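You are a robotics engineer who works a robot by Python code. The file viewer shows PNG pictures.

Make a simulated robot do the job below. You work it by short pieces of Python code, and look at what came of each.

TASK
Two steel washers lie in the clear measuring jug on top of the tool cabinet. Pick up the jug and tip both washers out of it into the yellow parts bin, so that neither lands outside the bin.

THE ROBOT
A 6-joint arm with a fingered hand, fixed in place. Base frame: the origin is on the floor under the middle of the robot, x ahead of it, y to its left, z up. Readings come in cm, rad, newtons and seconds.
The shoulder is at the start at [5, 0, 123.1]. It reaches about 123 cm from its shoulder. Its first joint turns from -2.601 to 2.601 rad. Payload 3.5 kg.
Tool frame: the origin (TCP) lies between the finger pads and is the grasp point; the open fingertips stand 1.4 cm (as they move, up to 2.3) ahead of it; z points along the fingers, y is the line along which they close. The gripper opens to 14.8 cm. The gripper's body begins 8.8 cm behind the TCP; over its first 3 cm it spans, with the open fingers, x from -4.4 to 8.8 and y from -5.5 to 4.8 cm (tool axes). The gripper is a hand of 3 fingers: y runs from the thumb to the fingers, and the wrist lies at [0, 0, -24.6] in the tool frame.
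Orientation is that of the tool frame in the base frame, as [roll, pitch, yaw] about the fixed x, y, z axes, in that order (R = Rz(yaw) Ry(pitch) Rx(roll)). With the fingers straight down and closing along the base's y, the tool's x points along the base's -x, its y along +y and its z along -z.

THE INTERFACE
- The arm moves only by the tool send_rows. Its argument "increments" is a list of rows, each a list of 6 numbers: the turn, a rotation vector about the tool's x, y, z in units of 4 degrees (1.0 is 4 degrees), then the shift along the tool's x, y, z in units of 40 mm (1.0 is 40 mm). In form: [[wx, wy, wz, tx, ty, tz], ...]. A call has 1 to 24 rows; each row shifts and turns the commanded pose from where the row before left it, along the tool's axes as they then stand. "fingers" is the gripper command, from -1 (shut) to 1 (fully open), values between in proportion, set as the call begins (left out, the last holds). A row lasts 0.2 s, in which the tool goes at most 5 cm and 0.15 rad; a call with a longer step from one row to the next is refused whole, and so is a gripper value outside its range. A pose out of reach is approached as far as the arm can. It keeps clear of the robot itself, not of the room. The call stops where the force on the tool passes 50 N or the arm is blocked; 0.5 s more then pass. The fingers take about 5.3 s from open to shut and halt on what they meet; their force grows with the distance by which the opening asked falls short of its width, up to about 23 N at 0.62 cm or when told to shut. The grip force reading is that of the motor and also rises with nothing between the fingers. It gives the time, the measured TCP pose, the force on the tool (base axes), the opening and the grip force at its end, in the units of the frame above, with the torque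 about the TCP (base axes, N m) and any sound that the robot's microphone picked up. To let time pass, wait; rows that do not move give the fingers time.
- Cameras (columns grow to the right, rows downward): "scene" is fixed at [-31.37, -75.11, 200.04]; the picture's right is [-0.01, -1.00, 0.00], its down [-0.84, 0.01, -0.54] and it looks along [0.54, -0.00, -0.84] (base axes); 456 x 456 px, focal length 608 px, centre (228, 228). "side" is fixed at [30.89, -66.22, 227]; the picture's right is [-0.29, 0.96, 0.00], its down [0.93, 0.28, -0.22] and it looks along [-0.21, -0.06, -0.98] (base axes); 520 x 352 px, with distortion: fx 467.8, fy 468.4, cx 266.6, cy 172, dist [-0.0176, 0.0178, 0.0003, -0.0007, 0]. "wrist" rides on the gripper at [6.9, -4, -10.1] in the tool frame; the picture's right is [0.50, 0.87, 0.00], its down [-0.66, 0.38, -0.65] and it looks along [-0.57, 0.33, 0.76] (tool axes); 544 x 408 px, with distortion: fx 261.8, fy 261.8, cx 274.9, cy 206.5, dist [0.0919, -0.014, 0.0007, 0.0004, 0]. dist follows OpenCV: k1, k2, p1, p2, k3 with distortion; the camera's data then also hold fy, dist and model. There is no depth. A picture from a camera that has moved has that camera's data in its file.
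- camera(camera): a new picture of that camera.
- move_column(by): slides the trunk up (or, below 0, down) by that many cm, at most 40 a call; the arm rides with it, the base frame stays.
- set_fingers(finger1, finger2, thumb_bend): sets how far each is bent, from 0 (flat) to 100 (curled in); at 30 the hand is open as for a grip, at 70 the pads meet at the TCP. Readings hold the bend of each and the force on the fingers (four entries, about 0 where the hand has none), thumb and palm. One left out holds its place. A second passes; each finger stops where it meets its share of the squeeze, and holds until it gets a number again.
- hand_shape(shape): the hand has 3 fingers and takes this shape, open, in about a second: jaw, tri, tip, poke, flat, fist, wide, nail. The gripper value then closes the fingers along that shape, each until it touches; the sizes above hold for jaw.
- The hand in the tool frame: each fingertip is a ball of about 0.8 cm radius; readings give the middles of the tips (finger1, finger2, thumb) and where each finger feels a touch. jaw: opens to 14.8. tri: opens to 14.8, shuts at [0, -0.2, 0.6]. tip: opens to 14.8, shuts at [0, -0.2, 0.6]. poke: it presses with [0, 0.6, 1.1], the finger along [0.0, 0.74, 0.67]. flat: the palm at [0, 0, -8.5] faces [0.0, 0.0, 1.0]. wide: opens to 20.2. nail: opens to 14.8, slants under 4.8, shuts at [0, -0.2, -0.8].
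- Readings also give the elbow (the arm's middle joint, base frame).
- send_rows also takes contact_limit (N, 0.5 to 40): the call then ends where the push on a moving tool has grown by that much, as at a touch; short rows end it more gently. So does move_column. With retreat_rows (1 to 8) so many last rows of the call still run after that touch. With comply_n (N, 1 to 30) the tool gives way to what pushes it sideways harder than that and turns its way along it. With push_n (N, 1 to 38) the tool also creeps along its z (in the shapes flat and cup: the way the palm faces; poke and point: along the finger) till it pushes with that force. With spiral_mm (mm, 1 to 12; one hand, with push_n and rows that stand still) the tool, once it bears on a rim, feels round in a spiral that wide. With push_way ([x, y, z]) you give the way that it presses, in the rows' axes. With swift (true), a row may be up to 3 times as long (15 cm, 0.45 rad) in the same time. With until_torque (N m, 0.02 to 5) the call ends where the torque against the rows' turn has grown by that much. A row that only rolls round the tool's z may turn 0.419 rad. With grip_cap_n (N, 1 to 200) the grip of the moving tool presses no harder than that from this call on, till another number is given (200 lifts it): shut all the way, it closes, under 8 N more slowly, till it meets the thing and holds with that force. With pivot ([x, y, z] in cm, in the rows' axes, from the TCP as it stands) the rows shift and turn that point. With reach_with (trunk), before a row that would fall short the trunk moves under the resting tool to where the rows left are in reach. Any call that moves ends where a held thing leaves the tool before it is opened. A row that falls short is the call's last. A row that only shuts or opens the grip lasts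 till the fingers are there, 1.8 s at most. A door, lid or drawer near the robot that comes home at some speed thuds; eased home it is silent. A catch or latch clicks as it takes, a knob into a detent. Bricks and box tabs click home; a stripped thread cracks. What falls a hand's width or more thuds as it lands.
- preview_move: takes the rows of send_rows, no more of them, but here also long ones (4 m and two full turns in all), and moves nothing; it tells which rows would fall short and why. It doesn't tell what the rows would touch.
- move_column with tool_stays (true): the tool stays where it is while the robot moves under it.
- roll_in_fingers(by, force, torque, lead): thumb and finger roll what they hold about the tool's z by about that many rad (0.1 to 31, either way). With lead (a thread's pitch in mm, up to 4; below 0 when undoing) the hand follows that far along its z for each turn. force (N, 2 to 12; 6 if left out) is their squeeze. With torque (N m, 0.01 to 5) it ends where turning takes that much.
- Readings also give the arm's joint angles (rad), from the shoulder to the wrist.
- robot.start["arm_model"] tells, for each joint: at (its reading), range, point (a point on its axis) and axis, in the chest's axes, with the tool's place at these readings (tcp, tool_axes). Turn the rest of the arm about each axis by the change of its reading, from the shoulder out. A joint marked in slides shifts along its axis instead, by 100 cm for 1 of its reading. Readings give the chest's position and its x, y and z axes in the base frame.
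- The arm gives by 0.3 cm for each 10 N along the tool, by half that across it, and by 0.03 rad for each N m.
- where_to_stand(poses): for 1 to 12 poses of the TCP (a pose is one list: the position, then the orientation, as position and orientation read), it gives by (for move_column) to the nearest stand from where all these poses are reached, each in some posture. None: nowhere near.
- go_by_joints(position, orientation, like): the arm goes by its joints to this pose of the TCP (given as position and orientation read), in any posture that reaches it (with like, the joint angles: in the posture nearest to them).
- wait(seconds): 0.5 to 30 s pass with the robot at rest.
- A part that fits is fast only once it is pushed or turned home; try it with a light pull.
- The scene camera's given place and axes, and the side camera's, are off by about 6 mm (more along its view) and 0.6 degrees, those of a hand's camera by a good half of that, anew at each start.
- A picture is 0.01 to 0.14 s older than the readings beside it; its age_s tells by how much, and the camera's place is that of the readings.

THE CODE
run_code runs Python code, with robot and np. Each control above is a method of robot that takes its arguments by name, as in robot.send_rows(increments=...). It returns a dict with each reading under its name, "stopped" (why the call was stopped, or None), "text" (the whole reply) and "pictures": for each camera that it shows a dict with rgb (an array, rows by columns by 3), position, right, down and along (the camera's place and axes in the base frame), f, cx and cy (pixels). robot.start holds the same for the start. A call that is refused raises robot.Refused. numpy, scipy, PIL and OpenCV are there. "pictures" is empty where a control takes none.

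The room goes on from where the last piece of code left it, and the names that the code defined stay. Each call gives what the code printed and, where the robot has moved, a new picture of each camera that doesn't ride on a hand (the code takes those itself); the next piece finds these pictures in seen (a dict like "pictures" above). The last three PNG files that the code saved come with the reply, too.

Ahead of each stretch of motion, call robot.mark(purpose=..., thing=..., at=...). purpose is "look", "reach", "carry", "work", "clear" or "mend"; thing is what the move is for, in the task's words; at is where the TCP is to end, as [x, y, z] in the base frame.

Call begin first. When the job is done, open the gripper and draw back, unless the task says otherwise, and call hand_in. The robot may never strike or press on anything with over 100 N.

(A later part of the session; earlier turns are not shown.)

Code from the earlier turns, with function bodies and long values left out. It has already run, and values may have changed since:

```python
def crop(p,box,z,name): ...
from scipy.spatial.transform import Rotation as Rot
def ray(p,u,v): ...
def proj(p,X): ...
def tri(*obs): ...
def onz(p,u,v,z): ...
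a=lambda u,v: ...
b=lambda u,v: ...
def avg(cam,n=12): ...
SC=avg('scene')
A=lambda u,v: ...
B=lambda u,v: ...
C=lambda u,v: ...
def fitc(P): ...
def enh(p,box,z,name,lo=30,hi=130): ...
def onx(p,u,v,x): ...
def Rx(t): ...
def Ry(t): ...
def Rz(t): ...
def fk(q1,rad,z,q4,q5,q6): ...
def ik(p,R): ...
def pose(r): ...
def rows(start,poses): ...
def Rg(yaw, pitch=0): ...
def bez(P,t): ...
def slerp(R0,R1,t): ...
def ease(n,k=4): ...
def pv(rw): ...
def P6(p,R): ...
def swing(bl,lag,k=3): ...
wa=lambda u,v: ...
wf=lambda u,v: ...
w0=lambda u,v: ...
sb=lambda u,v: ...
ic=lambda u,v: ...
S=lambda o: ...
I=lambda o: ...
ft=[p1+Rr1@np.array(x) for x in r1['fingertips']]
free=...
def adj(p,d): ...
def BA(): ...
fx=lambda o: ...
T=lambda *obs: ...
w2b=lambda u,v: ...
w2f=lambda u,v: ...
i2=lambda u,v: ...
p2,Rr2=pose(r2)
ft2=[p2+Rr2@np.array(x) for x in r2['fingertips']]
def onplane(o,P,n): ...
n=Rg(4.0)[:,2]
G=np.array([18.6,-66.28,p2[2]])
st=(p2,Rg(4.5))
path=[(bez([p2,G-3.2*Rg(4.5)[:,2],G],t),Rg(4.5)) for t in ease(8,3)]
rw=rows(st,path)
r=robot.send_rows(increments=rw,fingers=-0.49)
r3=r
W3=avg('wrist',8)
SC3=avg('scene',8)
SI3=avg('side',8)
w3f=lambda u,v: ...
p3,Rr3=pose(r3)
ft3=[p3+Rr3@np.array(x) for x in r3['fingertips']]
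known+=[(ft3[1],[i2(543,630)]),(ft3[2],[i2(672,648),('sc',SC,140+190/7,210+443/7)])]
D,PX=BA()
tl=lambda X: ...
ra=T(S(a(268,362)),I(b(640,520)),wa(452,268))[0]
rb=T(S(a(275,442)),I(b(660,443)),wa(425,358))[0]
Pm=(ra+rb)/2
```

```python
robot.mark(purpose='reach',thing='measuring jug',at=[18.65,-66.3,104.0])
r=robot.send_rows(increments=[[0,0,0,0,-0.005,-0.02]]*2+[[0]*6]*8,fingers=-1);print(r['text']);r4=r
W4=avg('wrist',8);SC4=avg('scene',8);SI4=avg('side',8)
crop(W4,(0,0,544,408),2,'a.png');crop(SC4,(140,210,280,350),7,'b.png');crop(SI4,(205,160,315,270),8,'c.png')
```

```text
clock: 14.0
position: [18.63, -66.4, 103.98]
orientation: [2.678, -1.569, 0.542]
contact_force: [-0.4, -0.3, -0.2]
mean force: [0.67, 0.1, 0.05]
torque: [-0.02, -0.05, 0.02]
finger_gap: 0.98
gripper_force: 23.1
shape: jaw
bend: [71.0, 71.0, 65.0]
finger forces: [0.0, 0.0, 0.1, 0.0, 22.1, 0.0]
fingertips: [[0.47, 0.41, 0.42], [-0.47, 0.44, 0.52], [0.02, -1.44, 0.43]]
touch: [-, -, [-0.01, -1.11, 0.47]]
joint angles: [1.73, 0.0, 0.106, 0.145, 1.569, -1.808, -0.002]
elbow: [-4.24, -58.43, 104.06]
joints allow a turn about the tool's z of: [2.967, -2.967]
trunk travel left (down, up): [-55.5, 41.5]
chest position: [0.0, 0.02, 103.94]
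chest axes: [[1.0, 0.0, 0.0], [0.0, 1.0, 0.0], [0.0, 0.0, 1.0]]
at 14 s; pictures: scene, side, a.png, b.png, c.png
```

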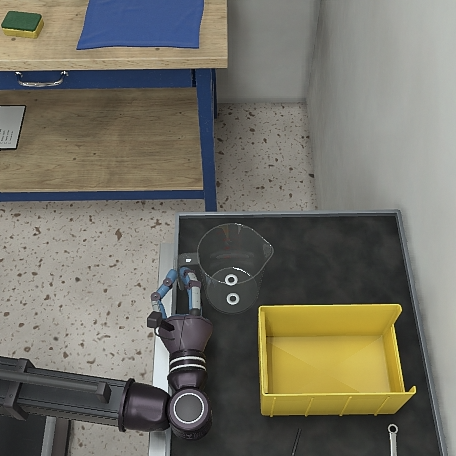

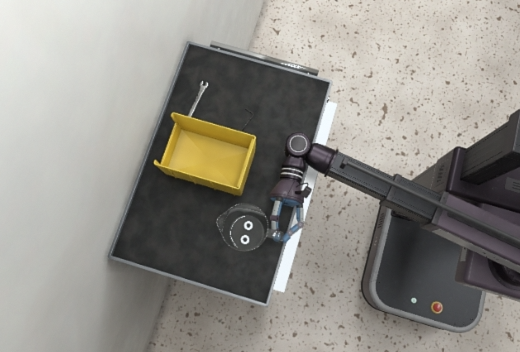

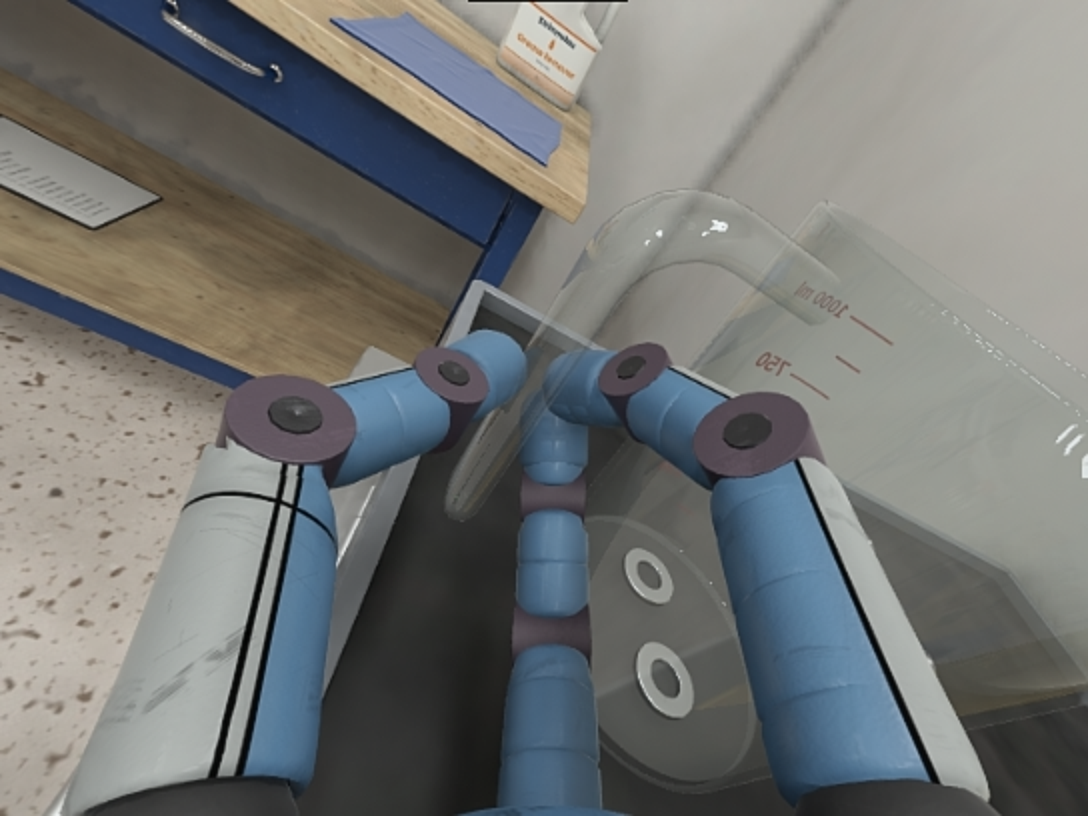

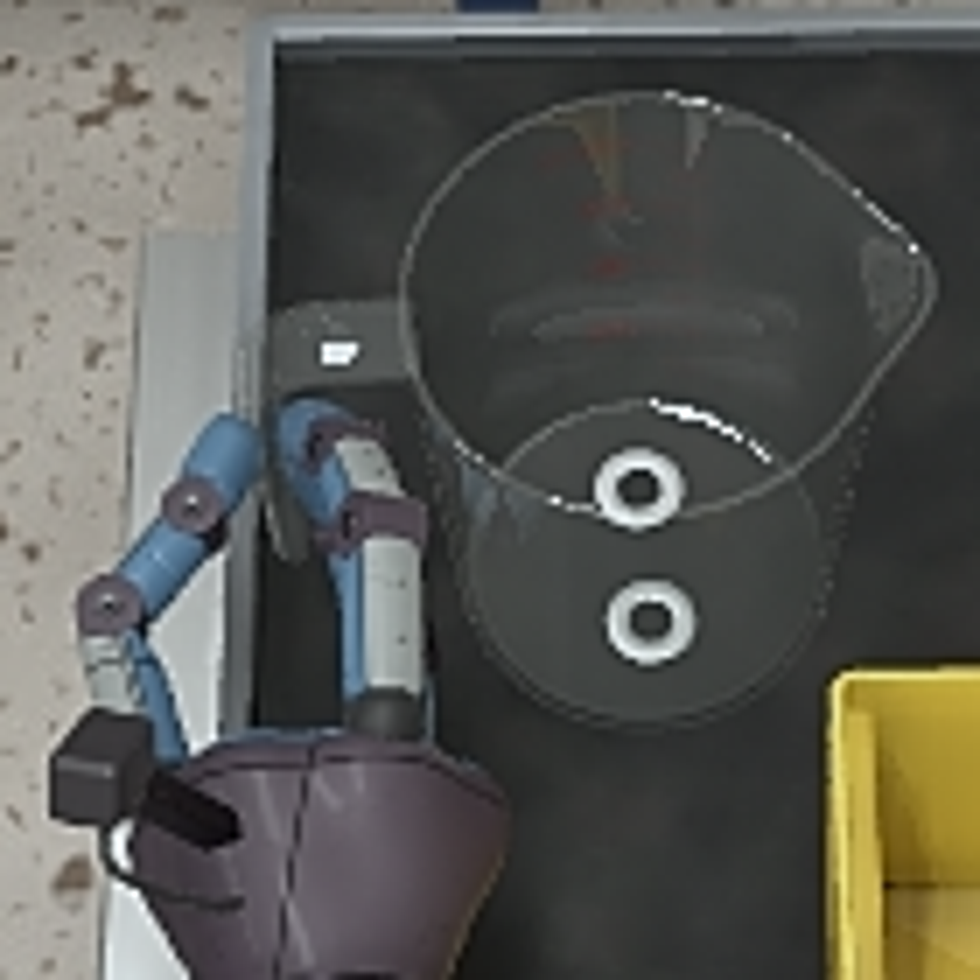

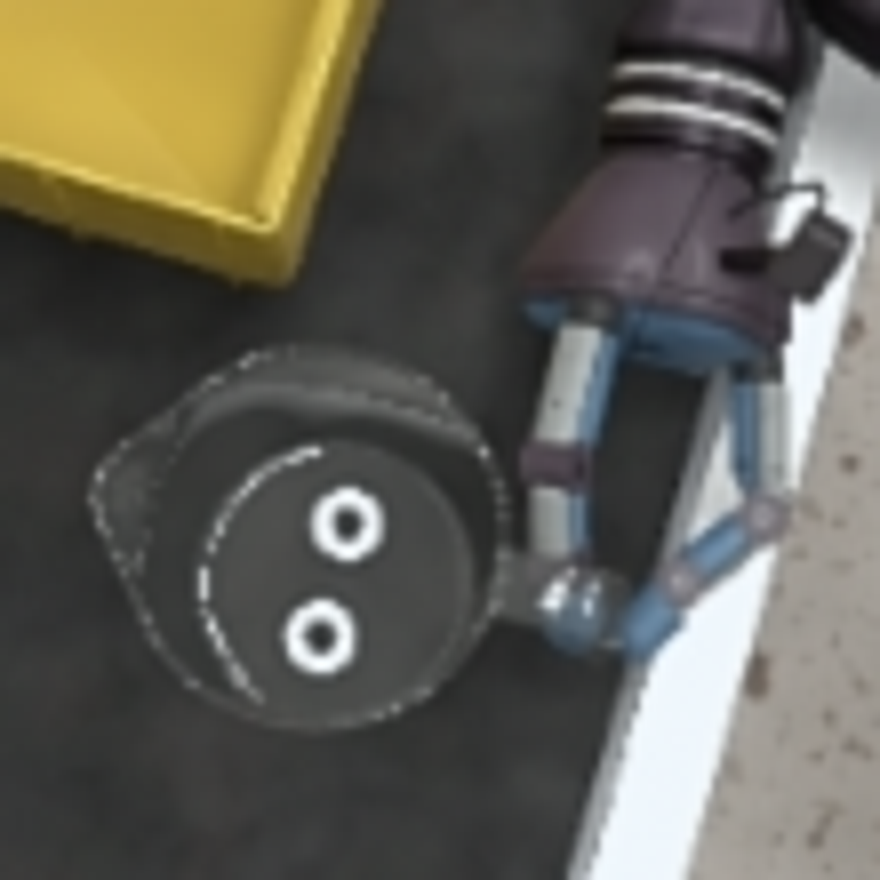

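```python
robot.mark(purpose='carry',thing='measuring jug',at=[18.6,-66.4,123.5])
r=robot.move_column(by=3);print(r['text']);r5=r
W5=avg('wrist',8);SC5=avg('scene',8);SI5=avg('side',8)
crop(W5,(0,0,544,408),2,'a.png');crop(SC5,(140,200,280,340),7,'b.png');crop(SI5,(205,160,315,270),8,'c.png')
```

```text
clock: 15.0
position: [18.5, -66.26, 106.89]
orientation: [-2.432, -1.57, -0.633]
contact_force: [-0.4, 0.9, -0.5]
torque: [0.09, 0.01, 0.02]
finger_gap: 0.97
gripper_force: 22.9
shape: jaw
bend: [72.0, 70.0, 65.0]
finger forces: [0.0, 0.1, 0.1, 0.0, 23.5, 0.0]
fingertips: [[0.29, 0.48, 0.29], [-0.7, 0.31, 0.52], [-0.01, -1.62, 0.5]]
touch: [-, -, [-0.15, -1.08, 0.53]]
joint angles: [1.73, 0.0, 0.105, 0.145, 1.569, -1.808, 0.002]
elbow: [-4.53, -58.3, 107.08]
trunk travel left (down, up): [-58.5, 38.5]
chest position: [0.03, -0.01, 107.05]
chest axes: [[1.0, -0.0001, 0.0001], [0.0001, 1.0, 0.0001], [-0.0001, -0.0001, 1.0]]
at 15 s; pictures: scene, side, a.png, b.png, c.png
```

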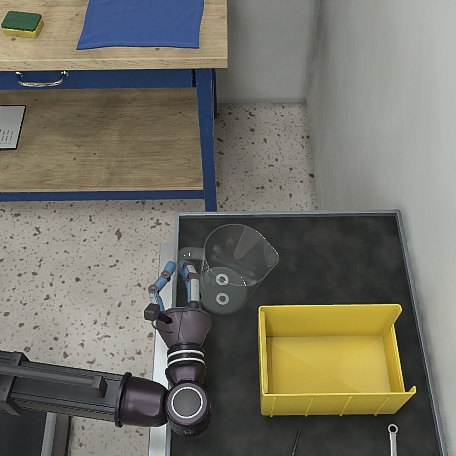

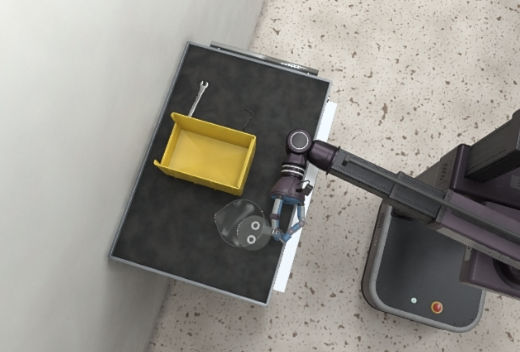

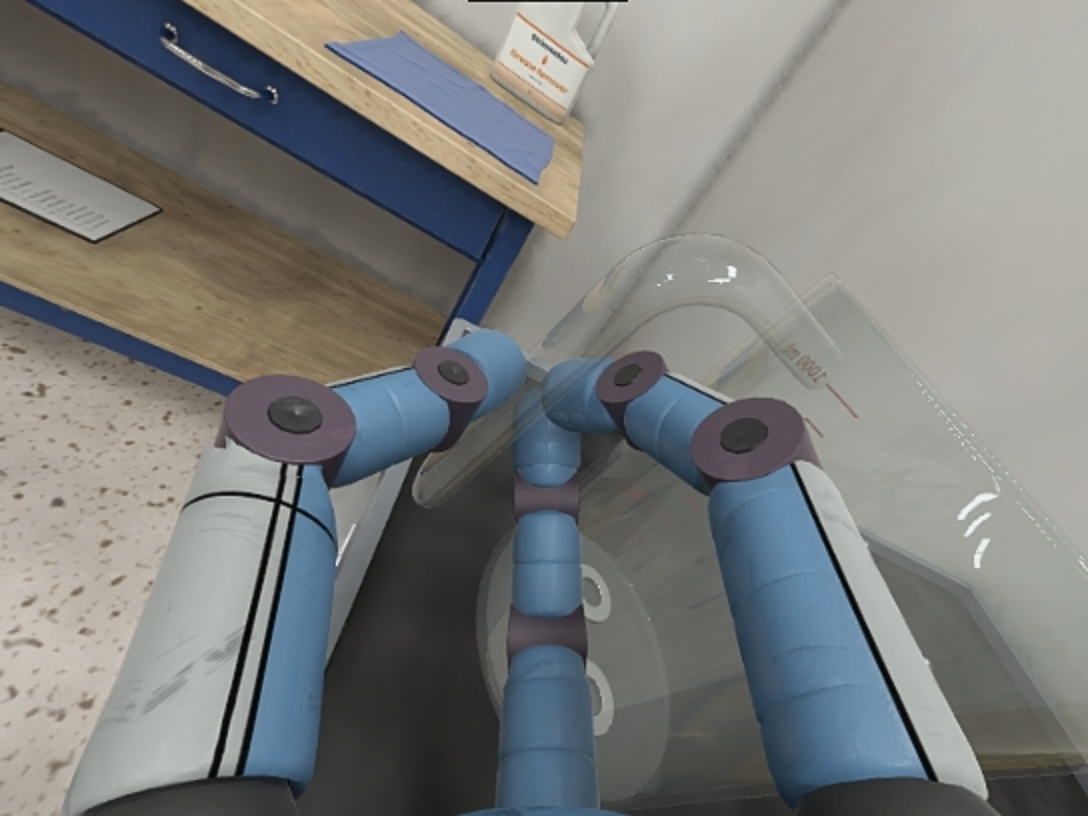

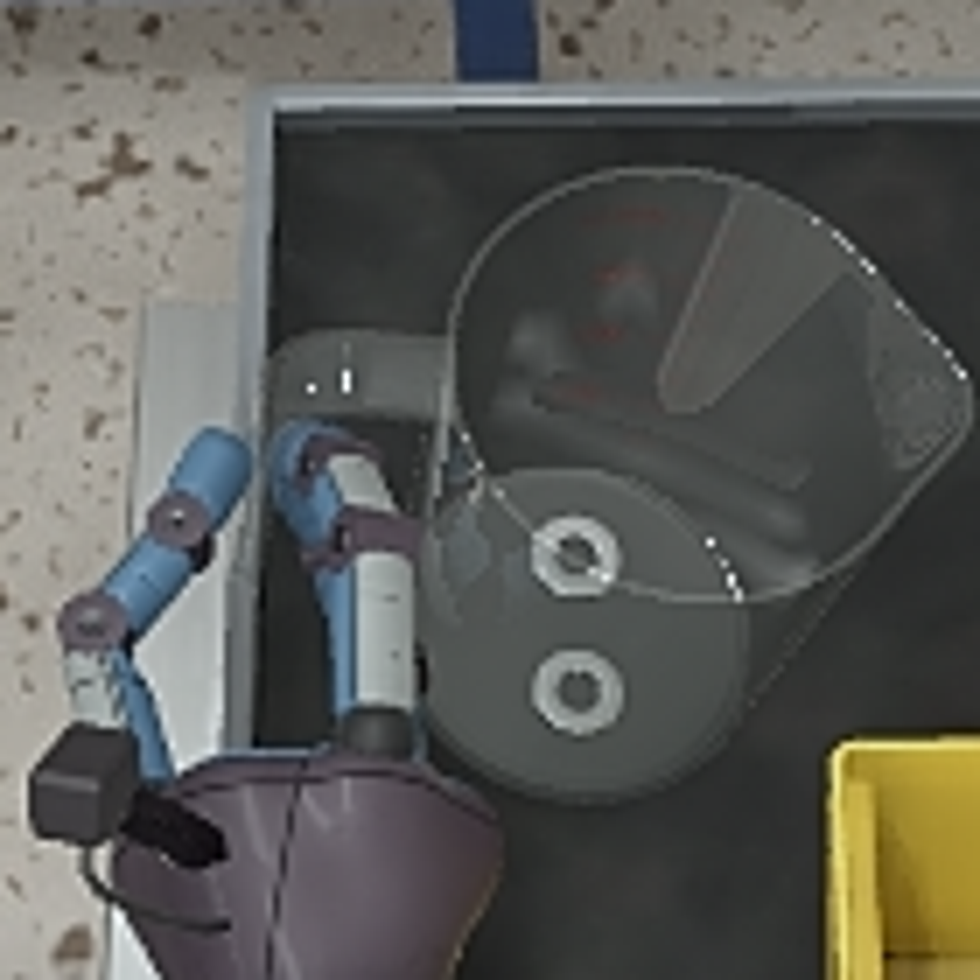

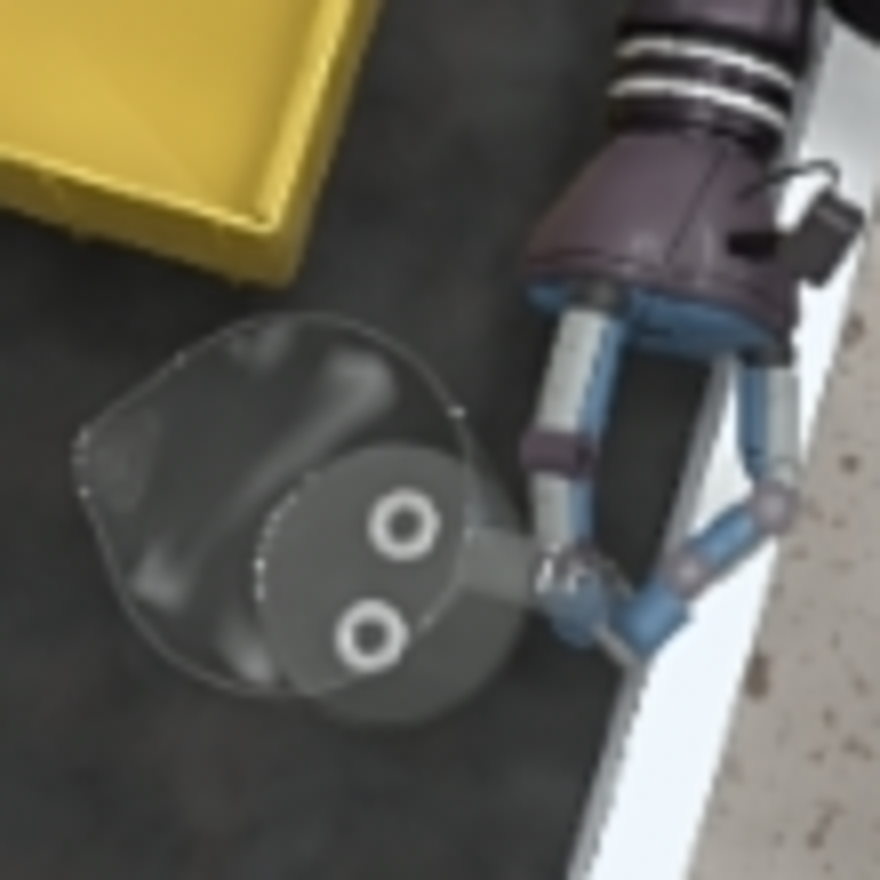

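```python
s5=lambda u,v:('sc',SC,140+u/7,200+v/7)
wa_=T(s5(577,556),i2(371,636))[0];wb_=T(s5(578,691),i2(404,524))[0];sp=T(s5(972,405),i2(79,455))[0]
print(wa_,wb_,sp)
ref=np.array([T(S(a(501,555)),I(b(447,538)))[0],T(S(a(511,687)),I(b(480,412)))[0],T(S(a(797,352)),I(b(192,375)))[0],T(S(a(268,362)),I(b(640,520)))[0],T(S(a(275,442)),I(b(660,443)))[0]])
cur=np.array([wa_,wb_,sp,T(s5(450,335),i2(450,592))[0],T(s5(450,420),i2(470,527))[0]])
print(ref,cur)
Rj,err=Rot.align_vectors(cur-cur.mean(0),ref-ref.mean(0));print(np.degrees(Rj.as_rotvec()),err)
mv=lambda X:Rj.apply(np.array(X)-ref.mean(0))+cur.mean(0)
print('front edge',mv([20,-80.2,96.1]),'pinch',mv([19.1,-65.8,104]))
print({k:v for k,v in robot.camera(camera='wrist').items() if k!='pictures'})
```

```text
[ 21.13 -73.38  97.6 ] [ 17.13 -73.41  97.58] [ 19.23 -83.25 109.14]
[[ 21.66 -75.15  96.6 ]
 [ 17.68 -75.35  96.63]
 [ 20.33 -82.42 109.83]
 [ 20.52 -69.38 109.26]
 [ 18.31 -69.53 109.17]] [[ 21.13 -73.38  97.6 ]
 [ 17.13 -73.41  97.58]
 [ 19.23 -83.25 109.14]
 [ 20.14 -70.63 111.24]
 [ 18.   -70.64 110.85]]
[12.4  -0.36 -3.29] 0.37063289264980237
front edge [ 19.2  -78.21  96.02] pinch [ 19.01 -65.81 106.83]
{'stopped': None, 'text': 'taken', 'taken': ''}
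at 15 s; pictures: none, as the robot has not moved
```

```python
robot.mark(purpose='mend',thing='measuring jug',at=[18.55,-65.6,104.0])
r=robot.move_column(by=-3);print(r['text'])
r=robot.set_fingers(finger1=60,finger2=60,thumb_bend=64);print(r['text']);r6=r
W6=avg('wrist',8);SC6=avg('scene',8);SI6=avg('side',8)
crop(W6,(0,0,544,408),2,'a.png');crop(SC6,(140,210,280,350),7,'b.png');crop(SI6,(205,160,315,270),8,'c.png')
```

```text
clock: 15.9
position: [18.47, -66.29, 104.09]
orientation: [1.702, -1.565, 1.518]
contact_force: [-0.2, 0.9, -0.2]
torque: [-0.09, 0.0, -0.02]
finger_gap: 0.97
gripper_force: 23.3
shape: jaw
bend: [71.0, 71.0, 65.0]
finger forces: [0.1, 0.1, 0.0, 0.0, 23.4, 0.0]
fingertips: [[0.44, 0.39, 0.51], [-0.55, 0.4, 0.53], [-0.01, -1.62, 0.5]]
touch: [-, -, [-0.01, -1.09, 0.51]]
joint angles: [1.73, 0.0, 0.105, 0.145, 1.571, -1.808, -0.003]
elbow: [-4.37, -58.62, 104.06]
trunk travel left (down, up): [-55.5, 41.5]
chest position: [-0.13, 0.06, 103.84]
chest axes: [[1.0, 0.0, 0.0001], [0.0, 1.0, 0.0], [-0.0001, 0.0, 1.0]]
clock: 17.0
position: [18.46, -66.31, 104.08]
orientation: [2.783, -1.57, 0.434]
contact_force: [-0.7, -1.0, 1.2]
mean force: [-0.02, 0.22, 0.2]
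torque: [0.03, 0.01, 0.03]
finger_gap: 2.45
gripper_force: 0.1
shape: fingers
bend: [60.0, 60.0, 63.0]
finger forces: [0.0, 0.0, 0.1, 0.1, 0.1, 0.0]
fingertips: [[2.32, 1.32, 0.61], [-2.34, 1.28, 0.54], [0.03, -1.91, 0.57]]
joint angles: [1.73, 0.0, 0.105, 0.145, 1.569, -1.808, 0.0]
elbow: [-4.37, -58.62, 104.06]
trunk travel left (down, up): [-55.5, 41.5]
chest position: [-0.13, 0.05, 103.86]
chest axes: [[1.0, 0.0, 0.0001], [0.0, 1.0, 0.0001], [-0.0001, -0.0001, 1.0]]
at 17 s; pictures: scene, side, a.png, b.png, c.png
```

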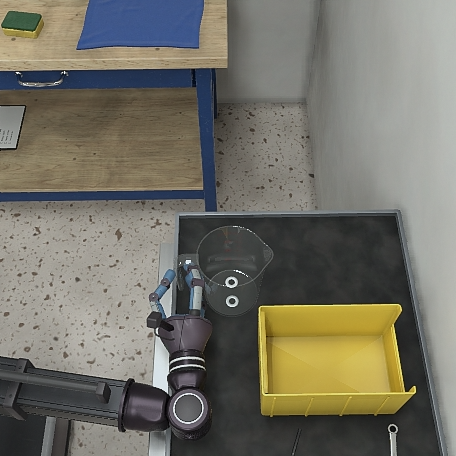

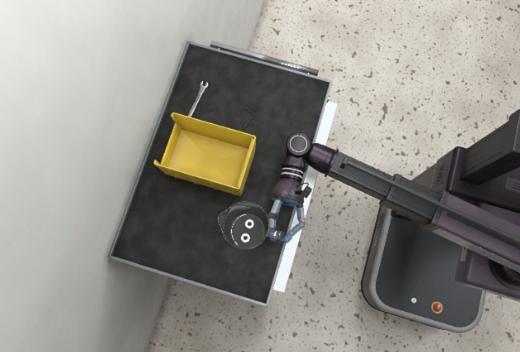

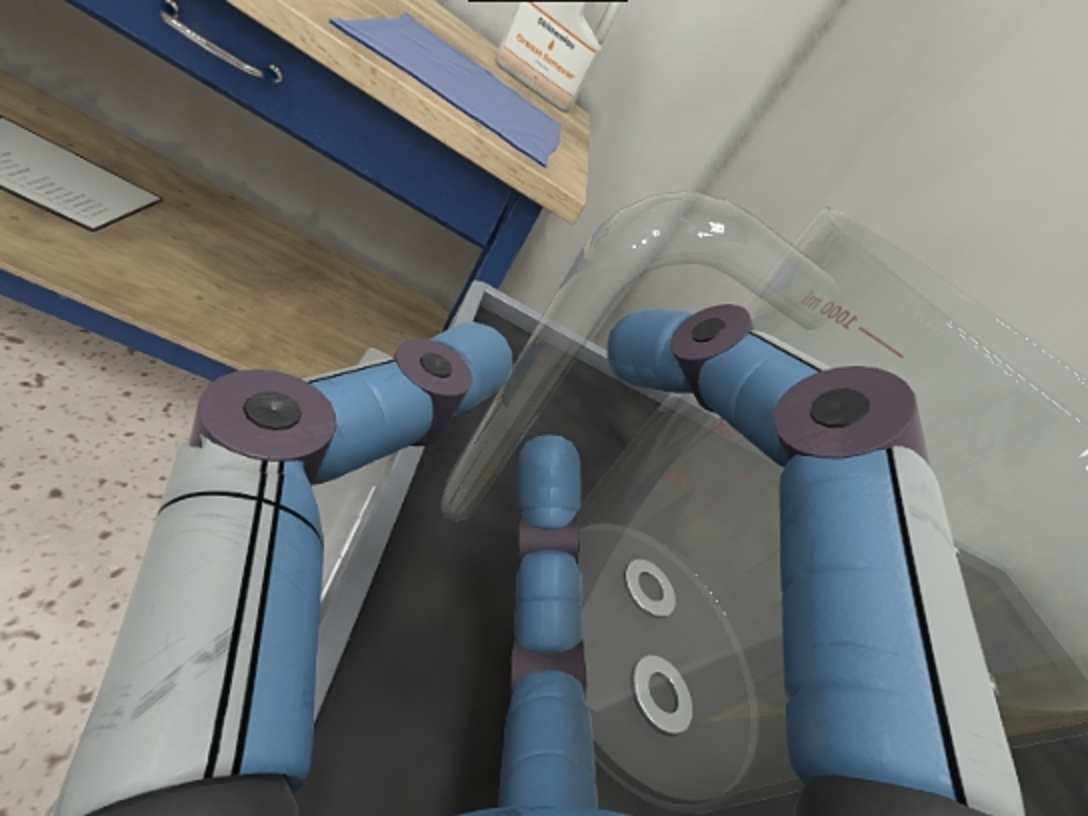

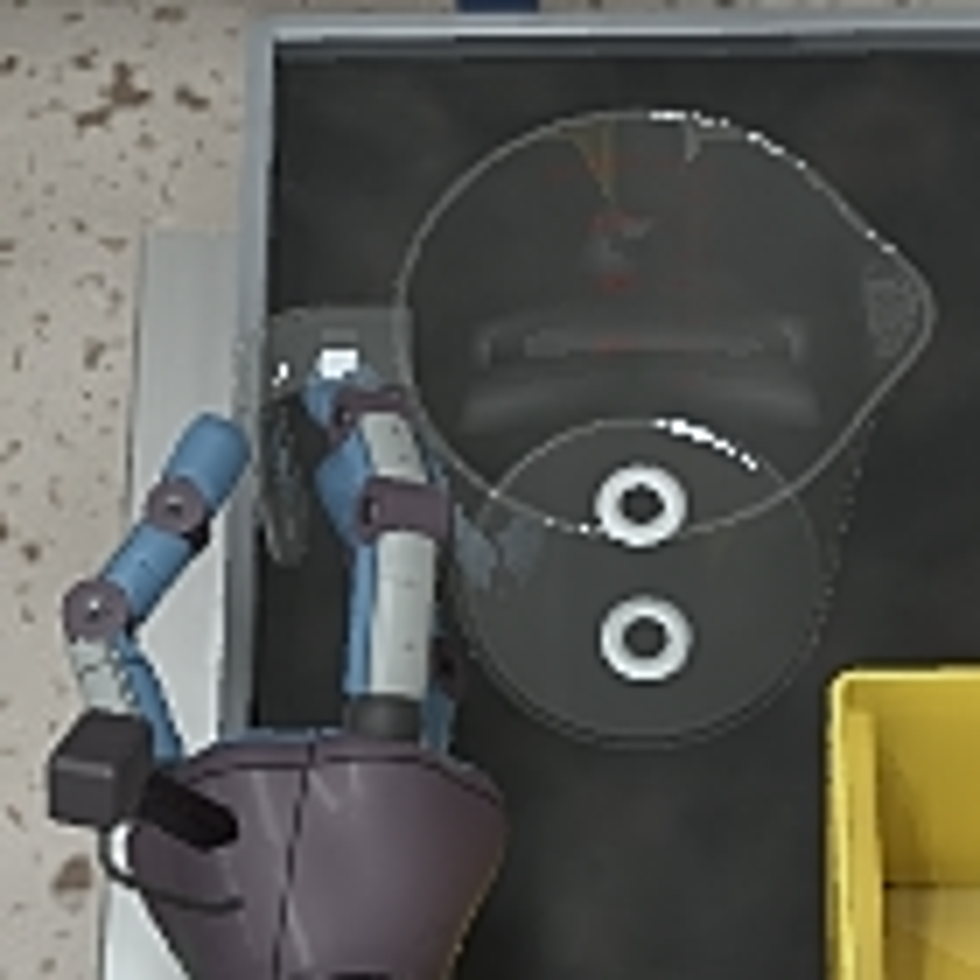

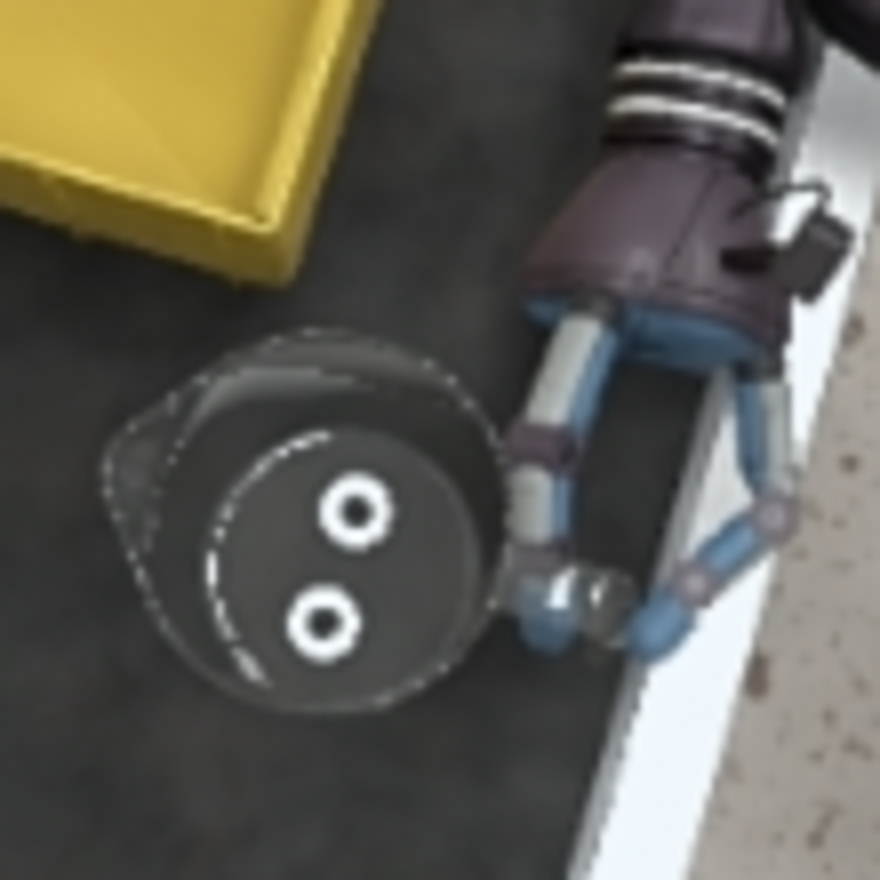

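```python
robot.mark(purpose='mend',thing='measuring jug',at=[18.35,-65.6,104.0])
r=robot.send_rows(increments=[[0,0,0,0,-0.09,-0.01]]*2);print(r['text'])
assert r['shape']=='fingers'
r=robot.set_fingers(thumb_bend=78);print(r['text']);r7=r
W7=avg('wrist',8);SC7=avg('scene',8);SI7=avg('side',8)
crop(W7,(0,0,544,408),2,'a.png');crop(SC7,(140,210,280,350),7,'b.png');crop(SI7,(205,160,315,270),8,'c.png')
```

```text
clock: 17.8
position: [18.4, -65.55, 104.03]
orientation: [2.83, -1.569, 0.39]
contact_force: [-0.4, -0.6, -0.7]
torque: [-0.01, -0.01, -0.02]
finger_gap: 2.48
gripper_force: 0.2
shape: fingers
bend: [60.0, 60.0, 63.0]
finger forces: [0.2, 0.2, 0.0, 0.0, 0.1, 0.0]
fingertips: [[2.32, 1.32, 0.61], [-2.3, 1.3, 0.52], [0.03, -1.91, 0.57]]
touch: [-, [-2.3, 0.64, 0.6], -]
joint angles: [1.733, 0.0, 0.103, 0.141, 1.569, -1.812, -0.002]
elbow: [-4.45, -57.57, 104.19]
joints allow a turn about the tool's z of: [2.967, -2.967]
trunk travel left (down, up): [-55.5, 41.5]
chest position: [-0.13, 0.05, 103.86]
chest axes: [[1.0, 0.0, 0.0001], [0.0, 1.0, 0.0001], [-0.0001, -0.0001, 1.0]]
clock: 19.3
position: [18.36, -65.66, 103.99]
orientation: [2.695, -1.567, 0.521]
contact_force: [0.1, -0.6, 1.5]
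mean force: [-0.28, -0.15, 0.23]
torque: [-0.05, 0.11, -0.06]
finger_gap: 1.56
gripper_force: 16.0
shape: fingers
bend: [59.0, 59.0, 70.0]
finger forces: [6.7, 8.8, 0.0, 0.0, 15.1, 0.0]
fingertips: [[2.46, 1.34, 0.58], [-2.21, 1.59, 0.74], [0.06, -0.47, 0.35]]
touch: [[2.47, 0.88, 0.51], [-2.25, 0.98, 0.58], [-0.02, -0.05, 0.29]]
joint angles: [1.733, 0.0, 0.103, 0.141, 1.566, -1.812, -0.003]
elbow: [-4.76, -57.5, 103.76]
trunk travel left (down, up): [-55.5, 41.5]
chest position: [-0.13, 0.06, 103.86]
chest axes: [[1.0, 0.0, 0.0001], [0.0, 1.0, 0.0], [-0.0001, 0.0, 1.0]]
at 19 s; pictures: scene, side, a.png, b.png, c.png
```

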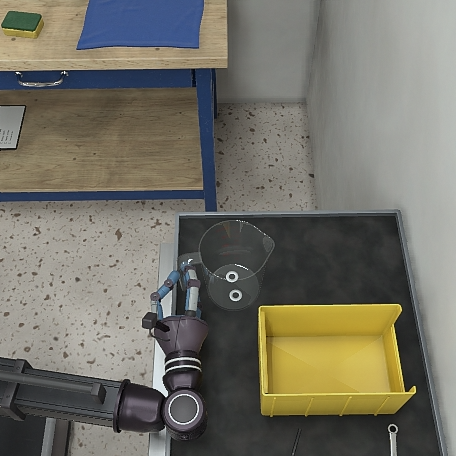

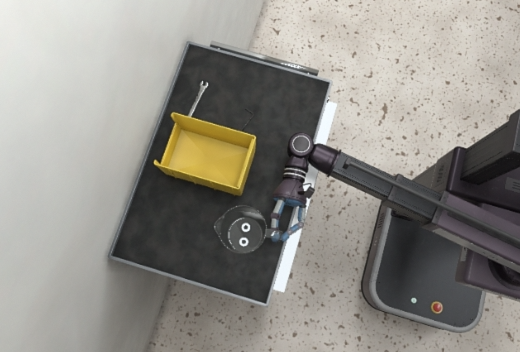

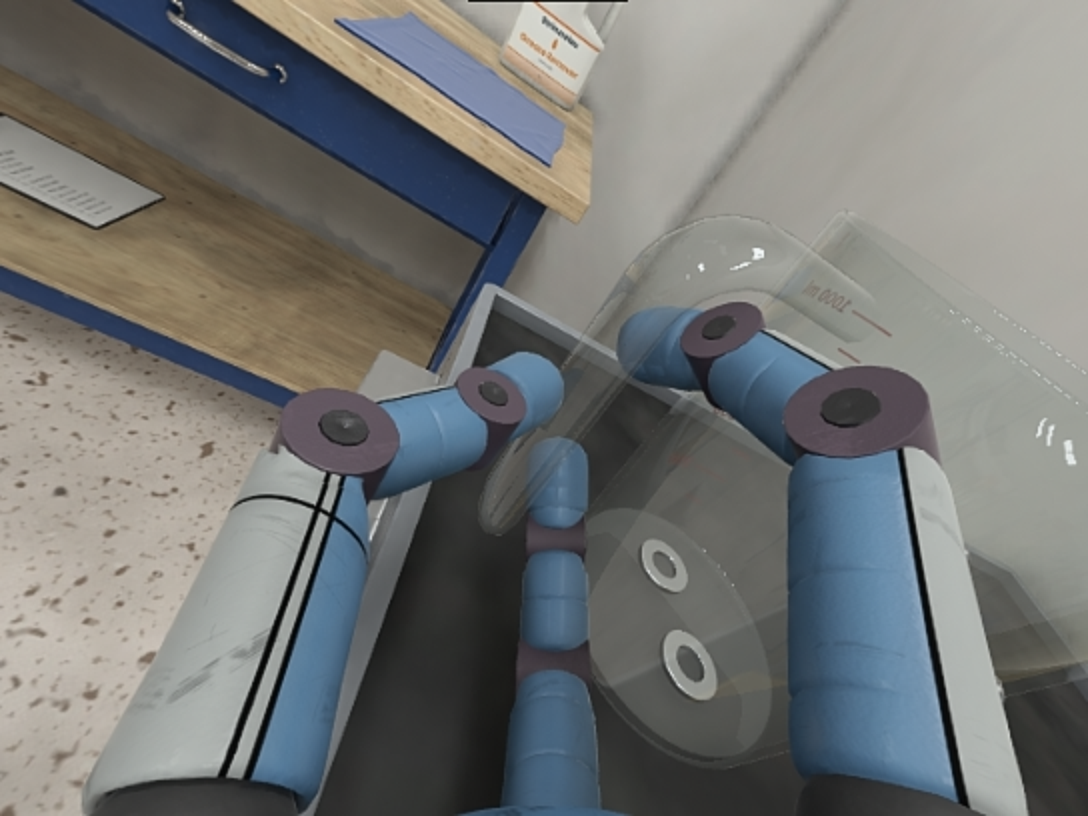

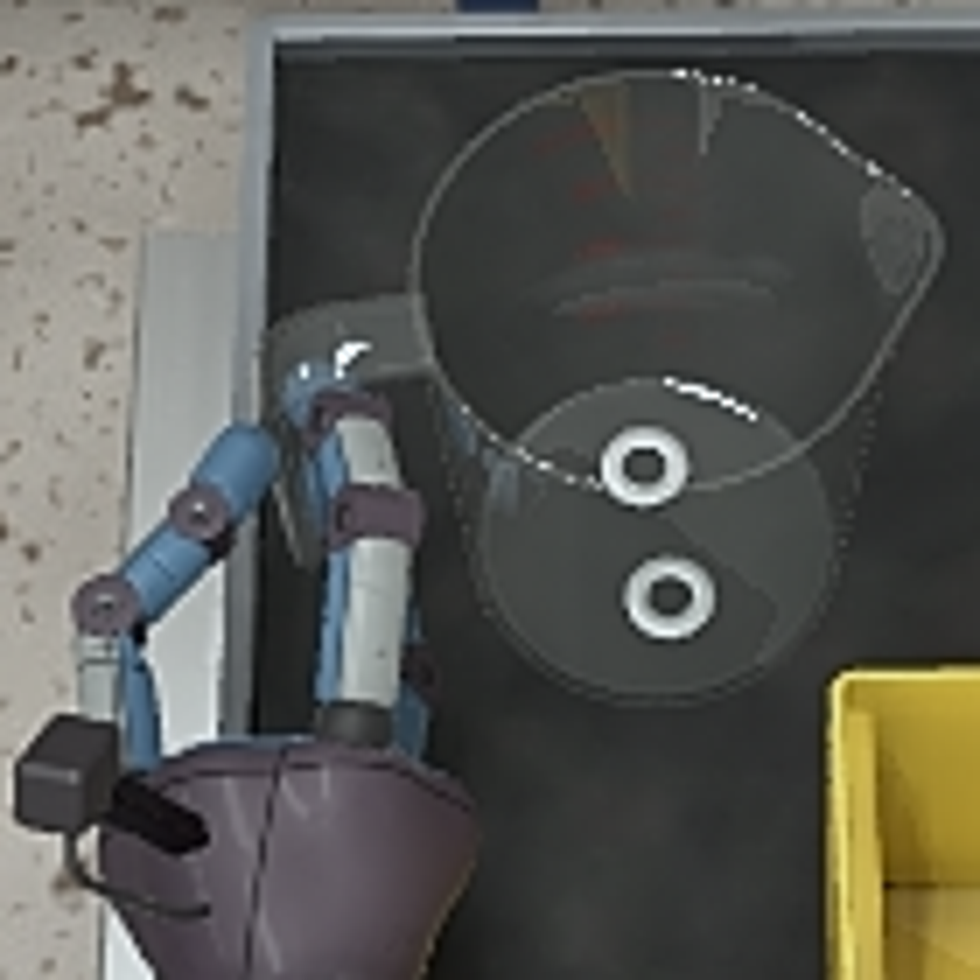

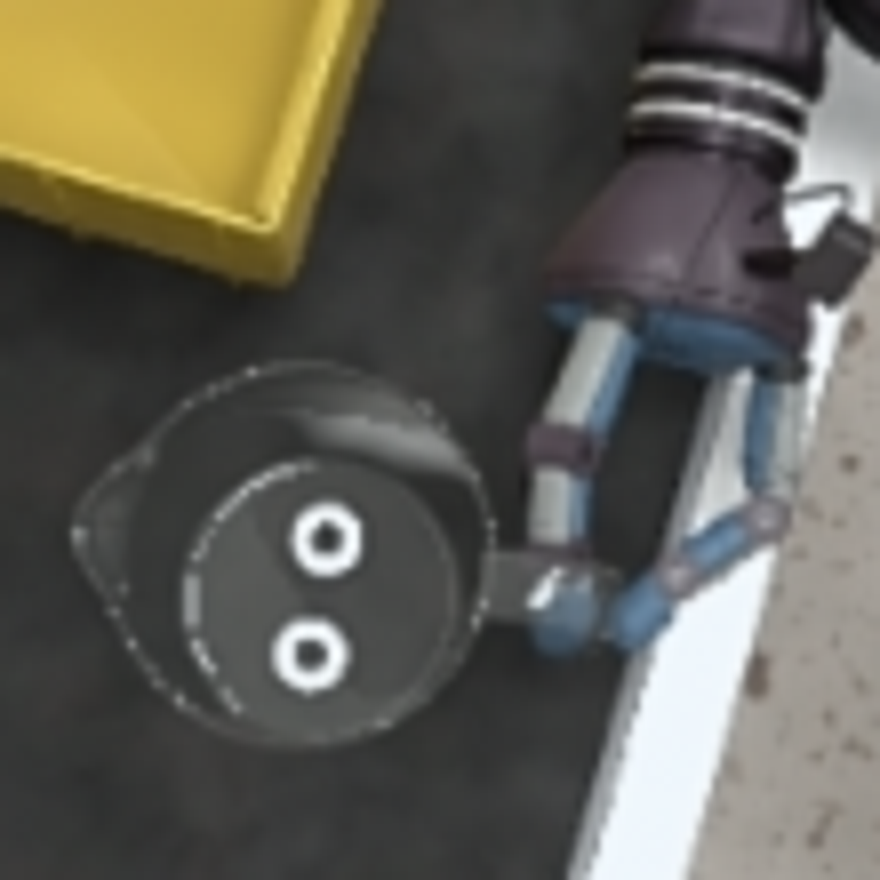

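```python
robot.mark(purpose='carry',thing='measuring jug',at=[18.4,-65.6,124.0])
r=robot.move_column(by=4);print(r['text']);r8=r
W8=avg('wrist',8);SC8=avg('scene',8);SI8=avg('side',8)
crop(W8,(0,0,544,408),2,'a.png');crop(SC8,(140,200,280,340),7,'b.png');crop(SI8,(205,160,315,270),8,'c.png')
```

```text
clock: 20.4
position: [18.5, -65.5, 107.89]
orientation: [-1.876, -1.565, -1.188]
contact_force: [-0.3, 0.1, -1.6]
torque: [0.12, 0.02, -0.01]
finger_gap: 1.63
gripper_force: 14.5
shape: fingers
bend: [59.0, 59.0, 71.0]
finger forces: [9.9, 4.9, 0.0, 0.0, 14.5, 0.0]
fingertips: [[1.94, 1.97, 0.71], [-2.53, 1.3, 0.66], [-0.12, -0.33, 0.3]]
touch: [[2.21, 1.56, 0.43], [-2.36, 0.7, 0.51], [-0.19, 0.16, 0.31]]
joint angles: [1.733, 0.0, 0.101, 0.141, 1.569, -1.81, 0.003]
elbow: [-4.27, -57.67, 108.08]
trunk travel left (down, up): [-59.5, 37.5]
chest position: [0.05, -0.1, 108.01]
chest axes: [[1.0, 0.0001, 0.0], [-0.0001, 1.0, 0.0002], [0.0, -0.0002, 1.0]]
at 20 s; pictures: scene, side, a.png, b.png, c.png
```

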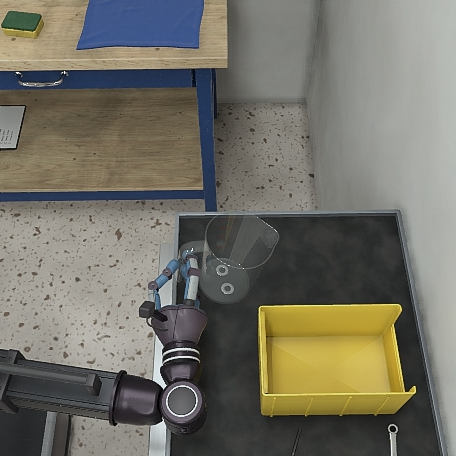

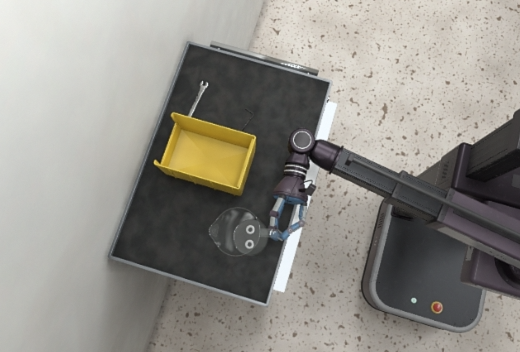

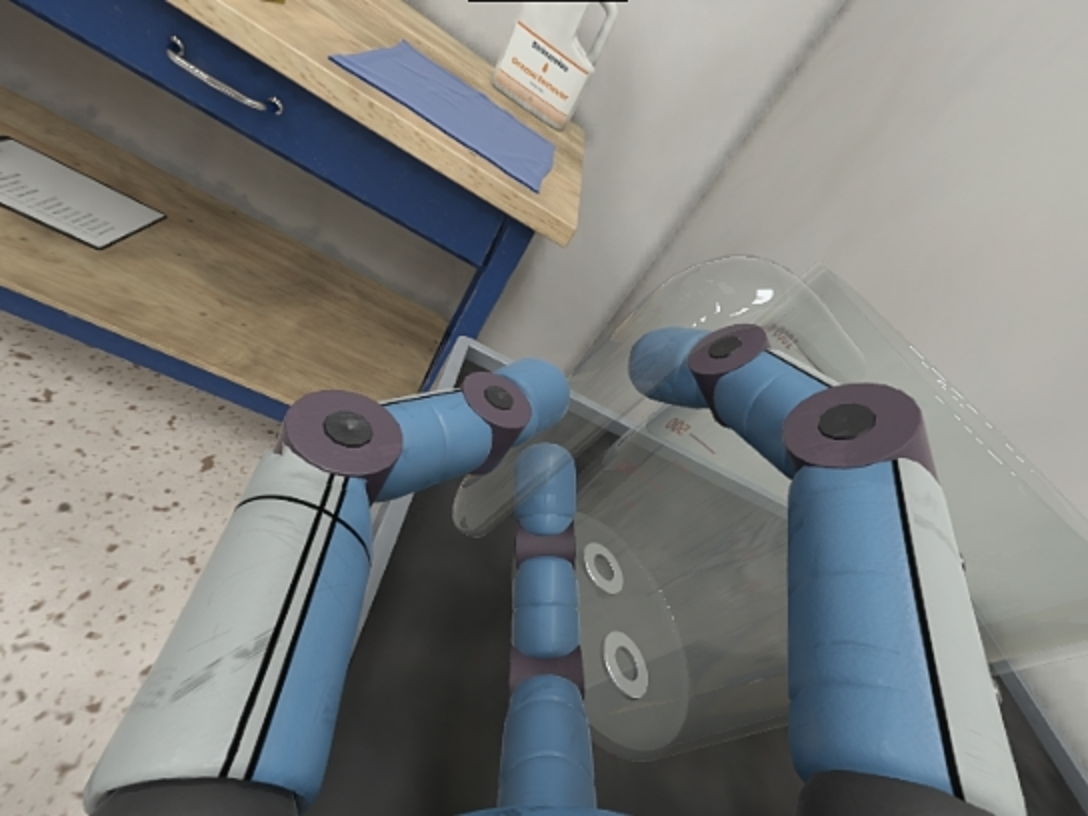

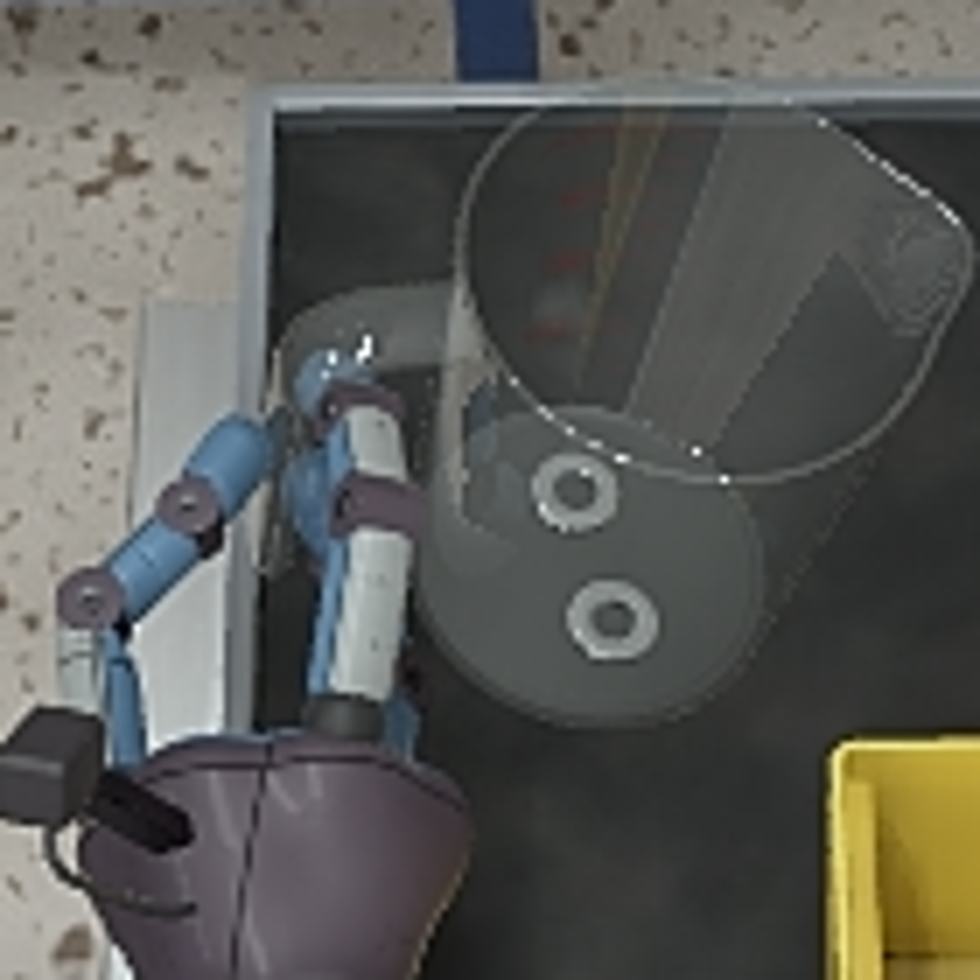

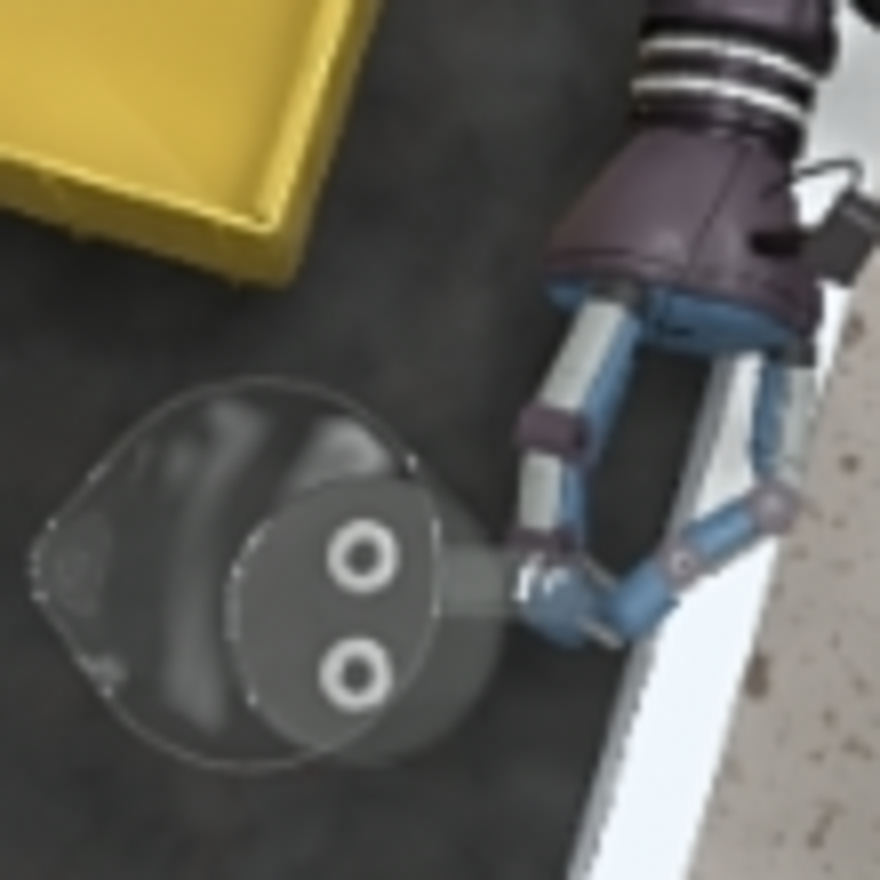

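```python
r=robot.wait(seconds=1.5);print(r['text']);r9=r
W9=avg('wrist',8);SC9=avg('scene',8);SI9=avg('side',8)
def jugpose(cur,idx=None):
    rf=ref if idx is None else ref[idx];cur=np.array(cur)
    Rj,err=Rot.align_vectors(cur-cur.mean(0),rf-rf.mean(0));M=Rj.as_matrix();t=cur.mean(0)-M@rf.mean(0)
    print('yaw,tilt,roll',Rot.from_matrix(M@Rz(np.radians(4.5))).as_euler('ZXY',degrees=True),'err',err);return M,t
cur=[T(s5(576,491),i2(356,675))[0],T(s5(612,620),i2(363,555))[0],T(s5(972,255),i2(32,568))[0],T(s5(457,280),i2(435,615))[0],T(s5(470,365),i2(440,545))[0]]
M8,t8=jugpose(cur);print(np.array(cur),M8@[20,-80.2,96.1]+t8)
crop(W9,(0,0,544,408),2,'a.png');crop(SC9,(140,200,280,340),7,'b.png');crop(SI9,(205,160,315,270),8,'c.png')
```

```text
clock: 21.9
position: [18.49, -65.52, 107.92]
orientation: [-1.488, -1.567, -1.575]
contact_force: [-1.4, -0.1, -1.6]
mean force: [0.04, 0.12, -1.84]
torque: [0.14, 0.02, -0.01]
finger_gap: 1.63
gripper_force: 14.1
shape: fingers
bend: [59.0, 59.0, 71.0]
finger forces: [9.9, 5.0, 0.0, 0.0, 14.6, 0.0]
fingertips: [[1.95, 1.92, 0.58], [-2.54, 1.11, 0.68], [0.02, -0.36, 0.28]]
touch: [[2.14, 1.58, 0.46], [-2.37, 0.7, 0.53], [-0.11, 0.11, 0.34]]
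joint angles: [1.733, 0.0, 0.103, 0.141, 1.571, -1.81, 0.003]
elbow: [-4.27, -57.67, 108.08]
trunk travel left (down, up): [-59.5, 37.5]
chest position: [0.04, -0.1, 108.01]
chest axes: [[1.0, 0.0, 0.0], [0.0, 1.0, 0.0002], [0.0, -0.0002, 1.0]]
yaw,tilt,roll [14.57 12.61 -0.58] err 0.25199060016101327
[[ 22.6  -73.4   98.57]
 [ 18.66 -74.36  98.7 ]
 [ 23.08 -83.42 109.87]
 [ 21.03 -70.82 112.33]
 [ 18.91 -71.23 111.94]] [ 21.77 -78.45  97.01]
at 22 s; pictures: scene, side, a.png, b.png, c.png
```

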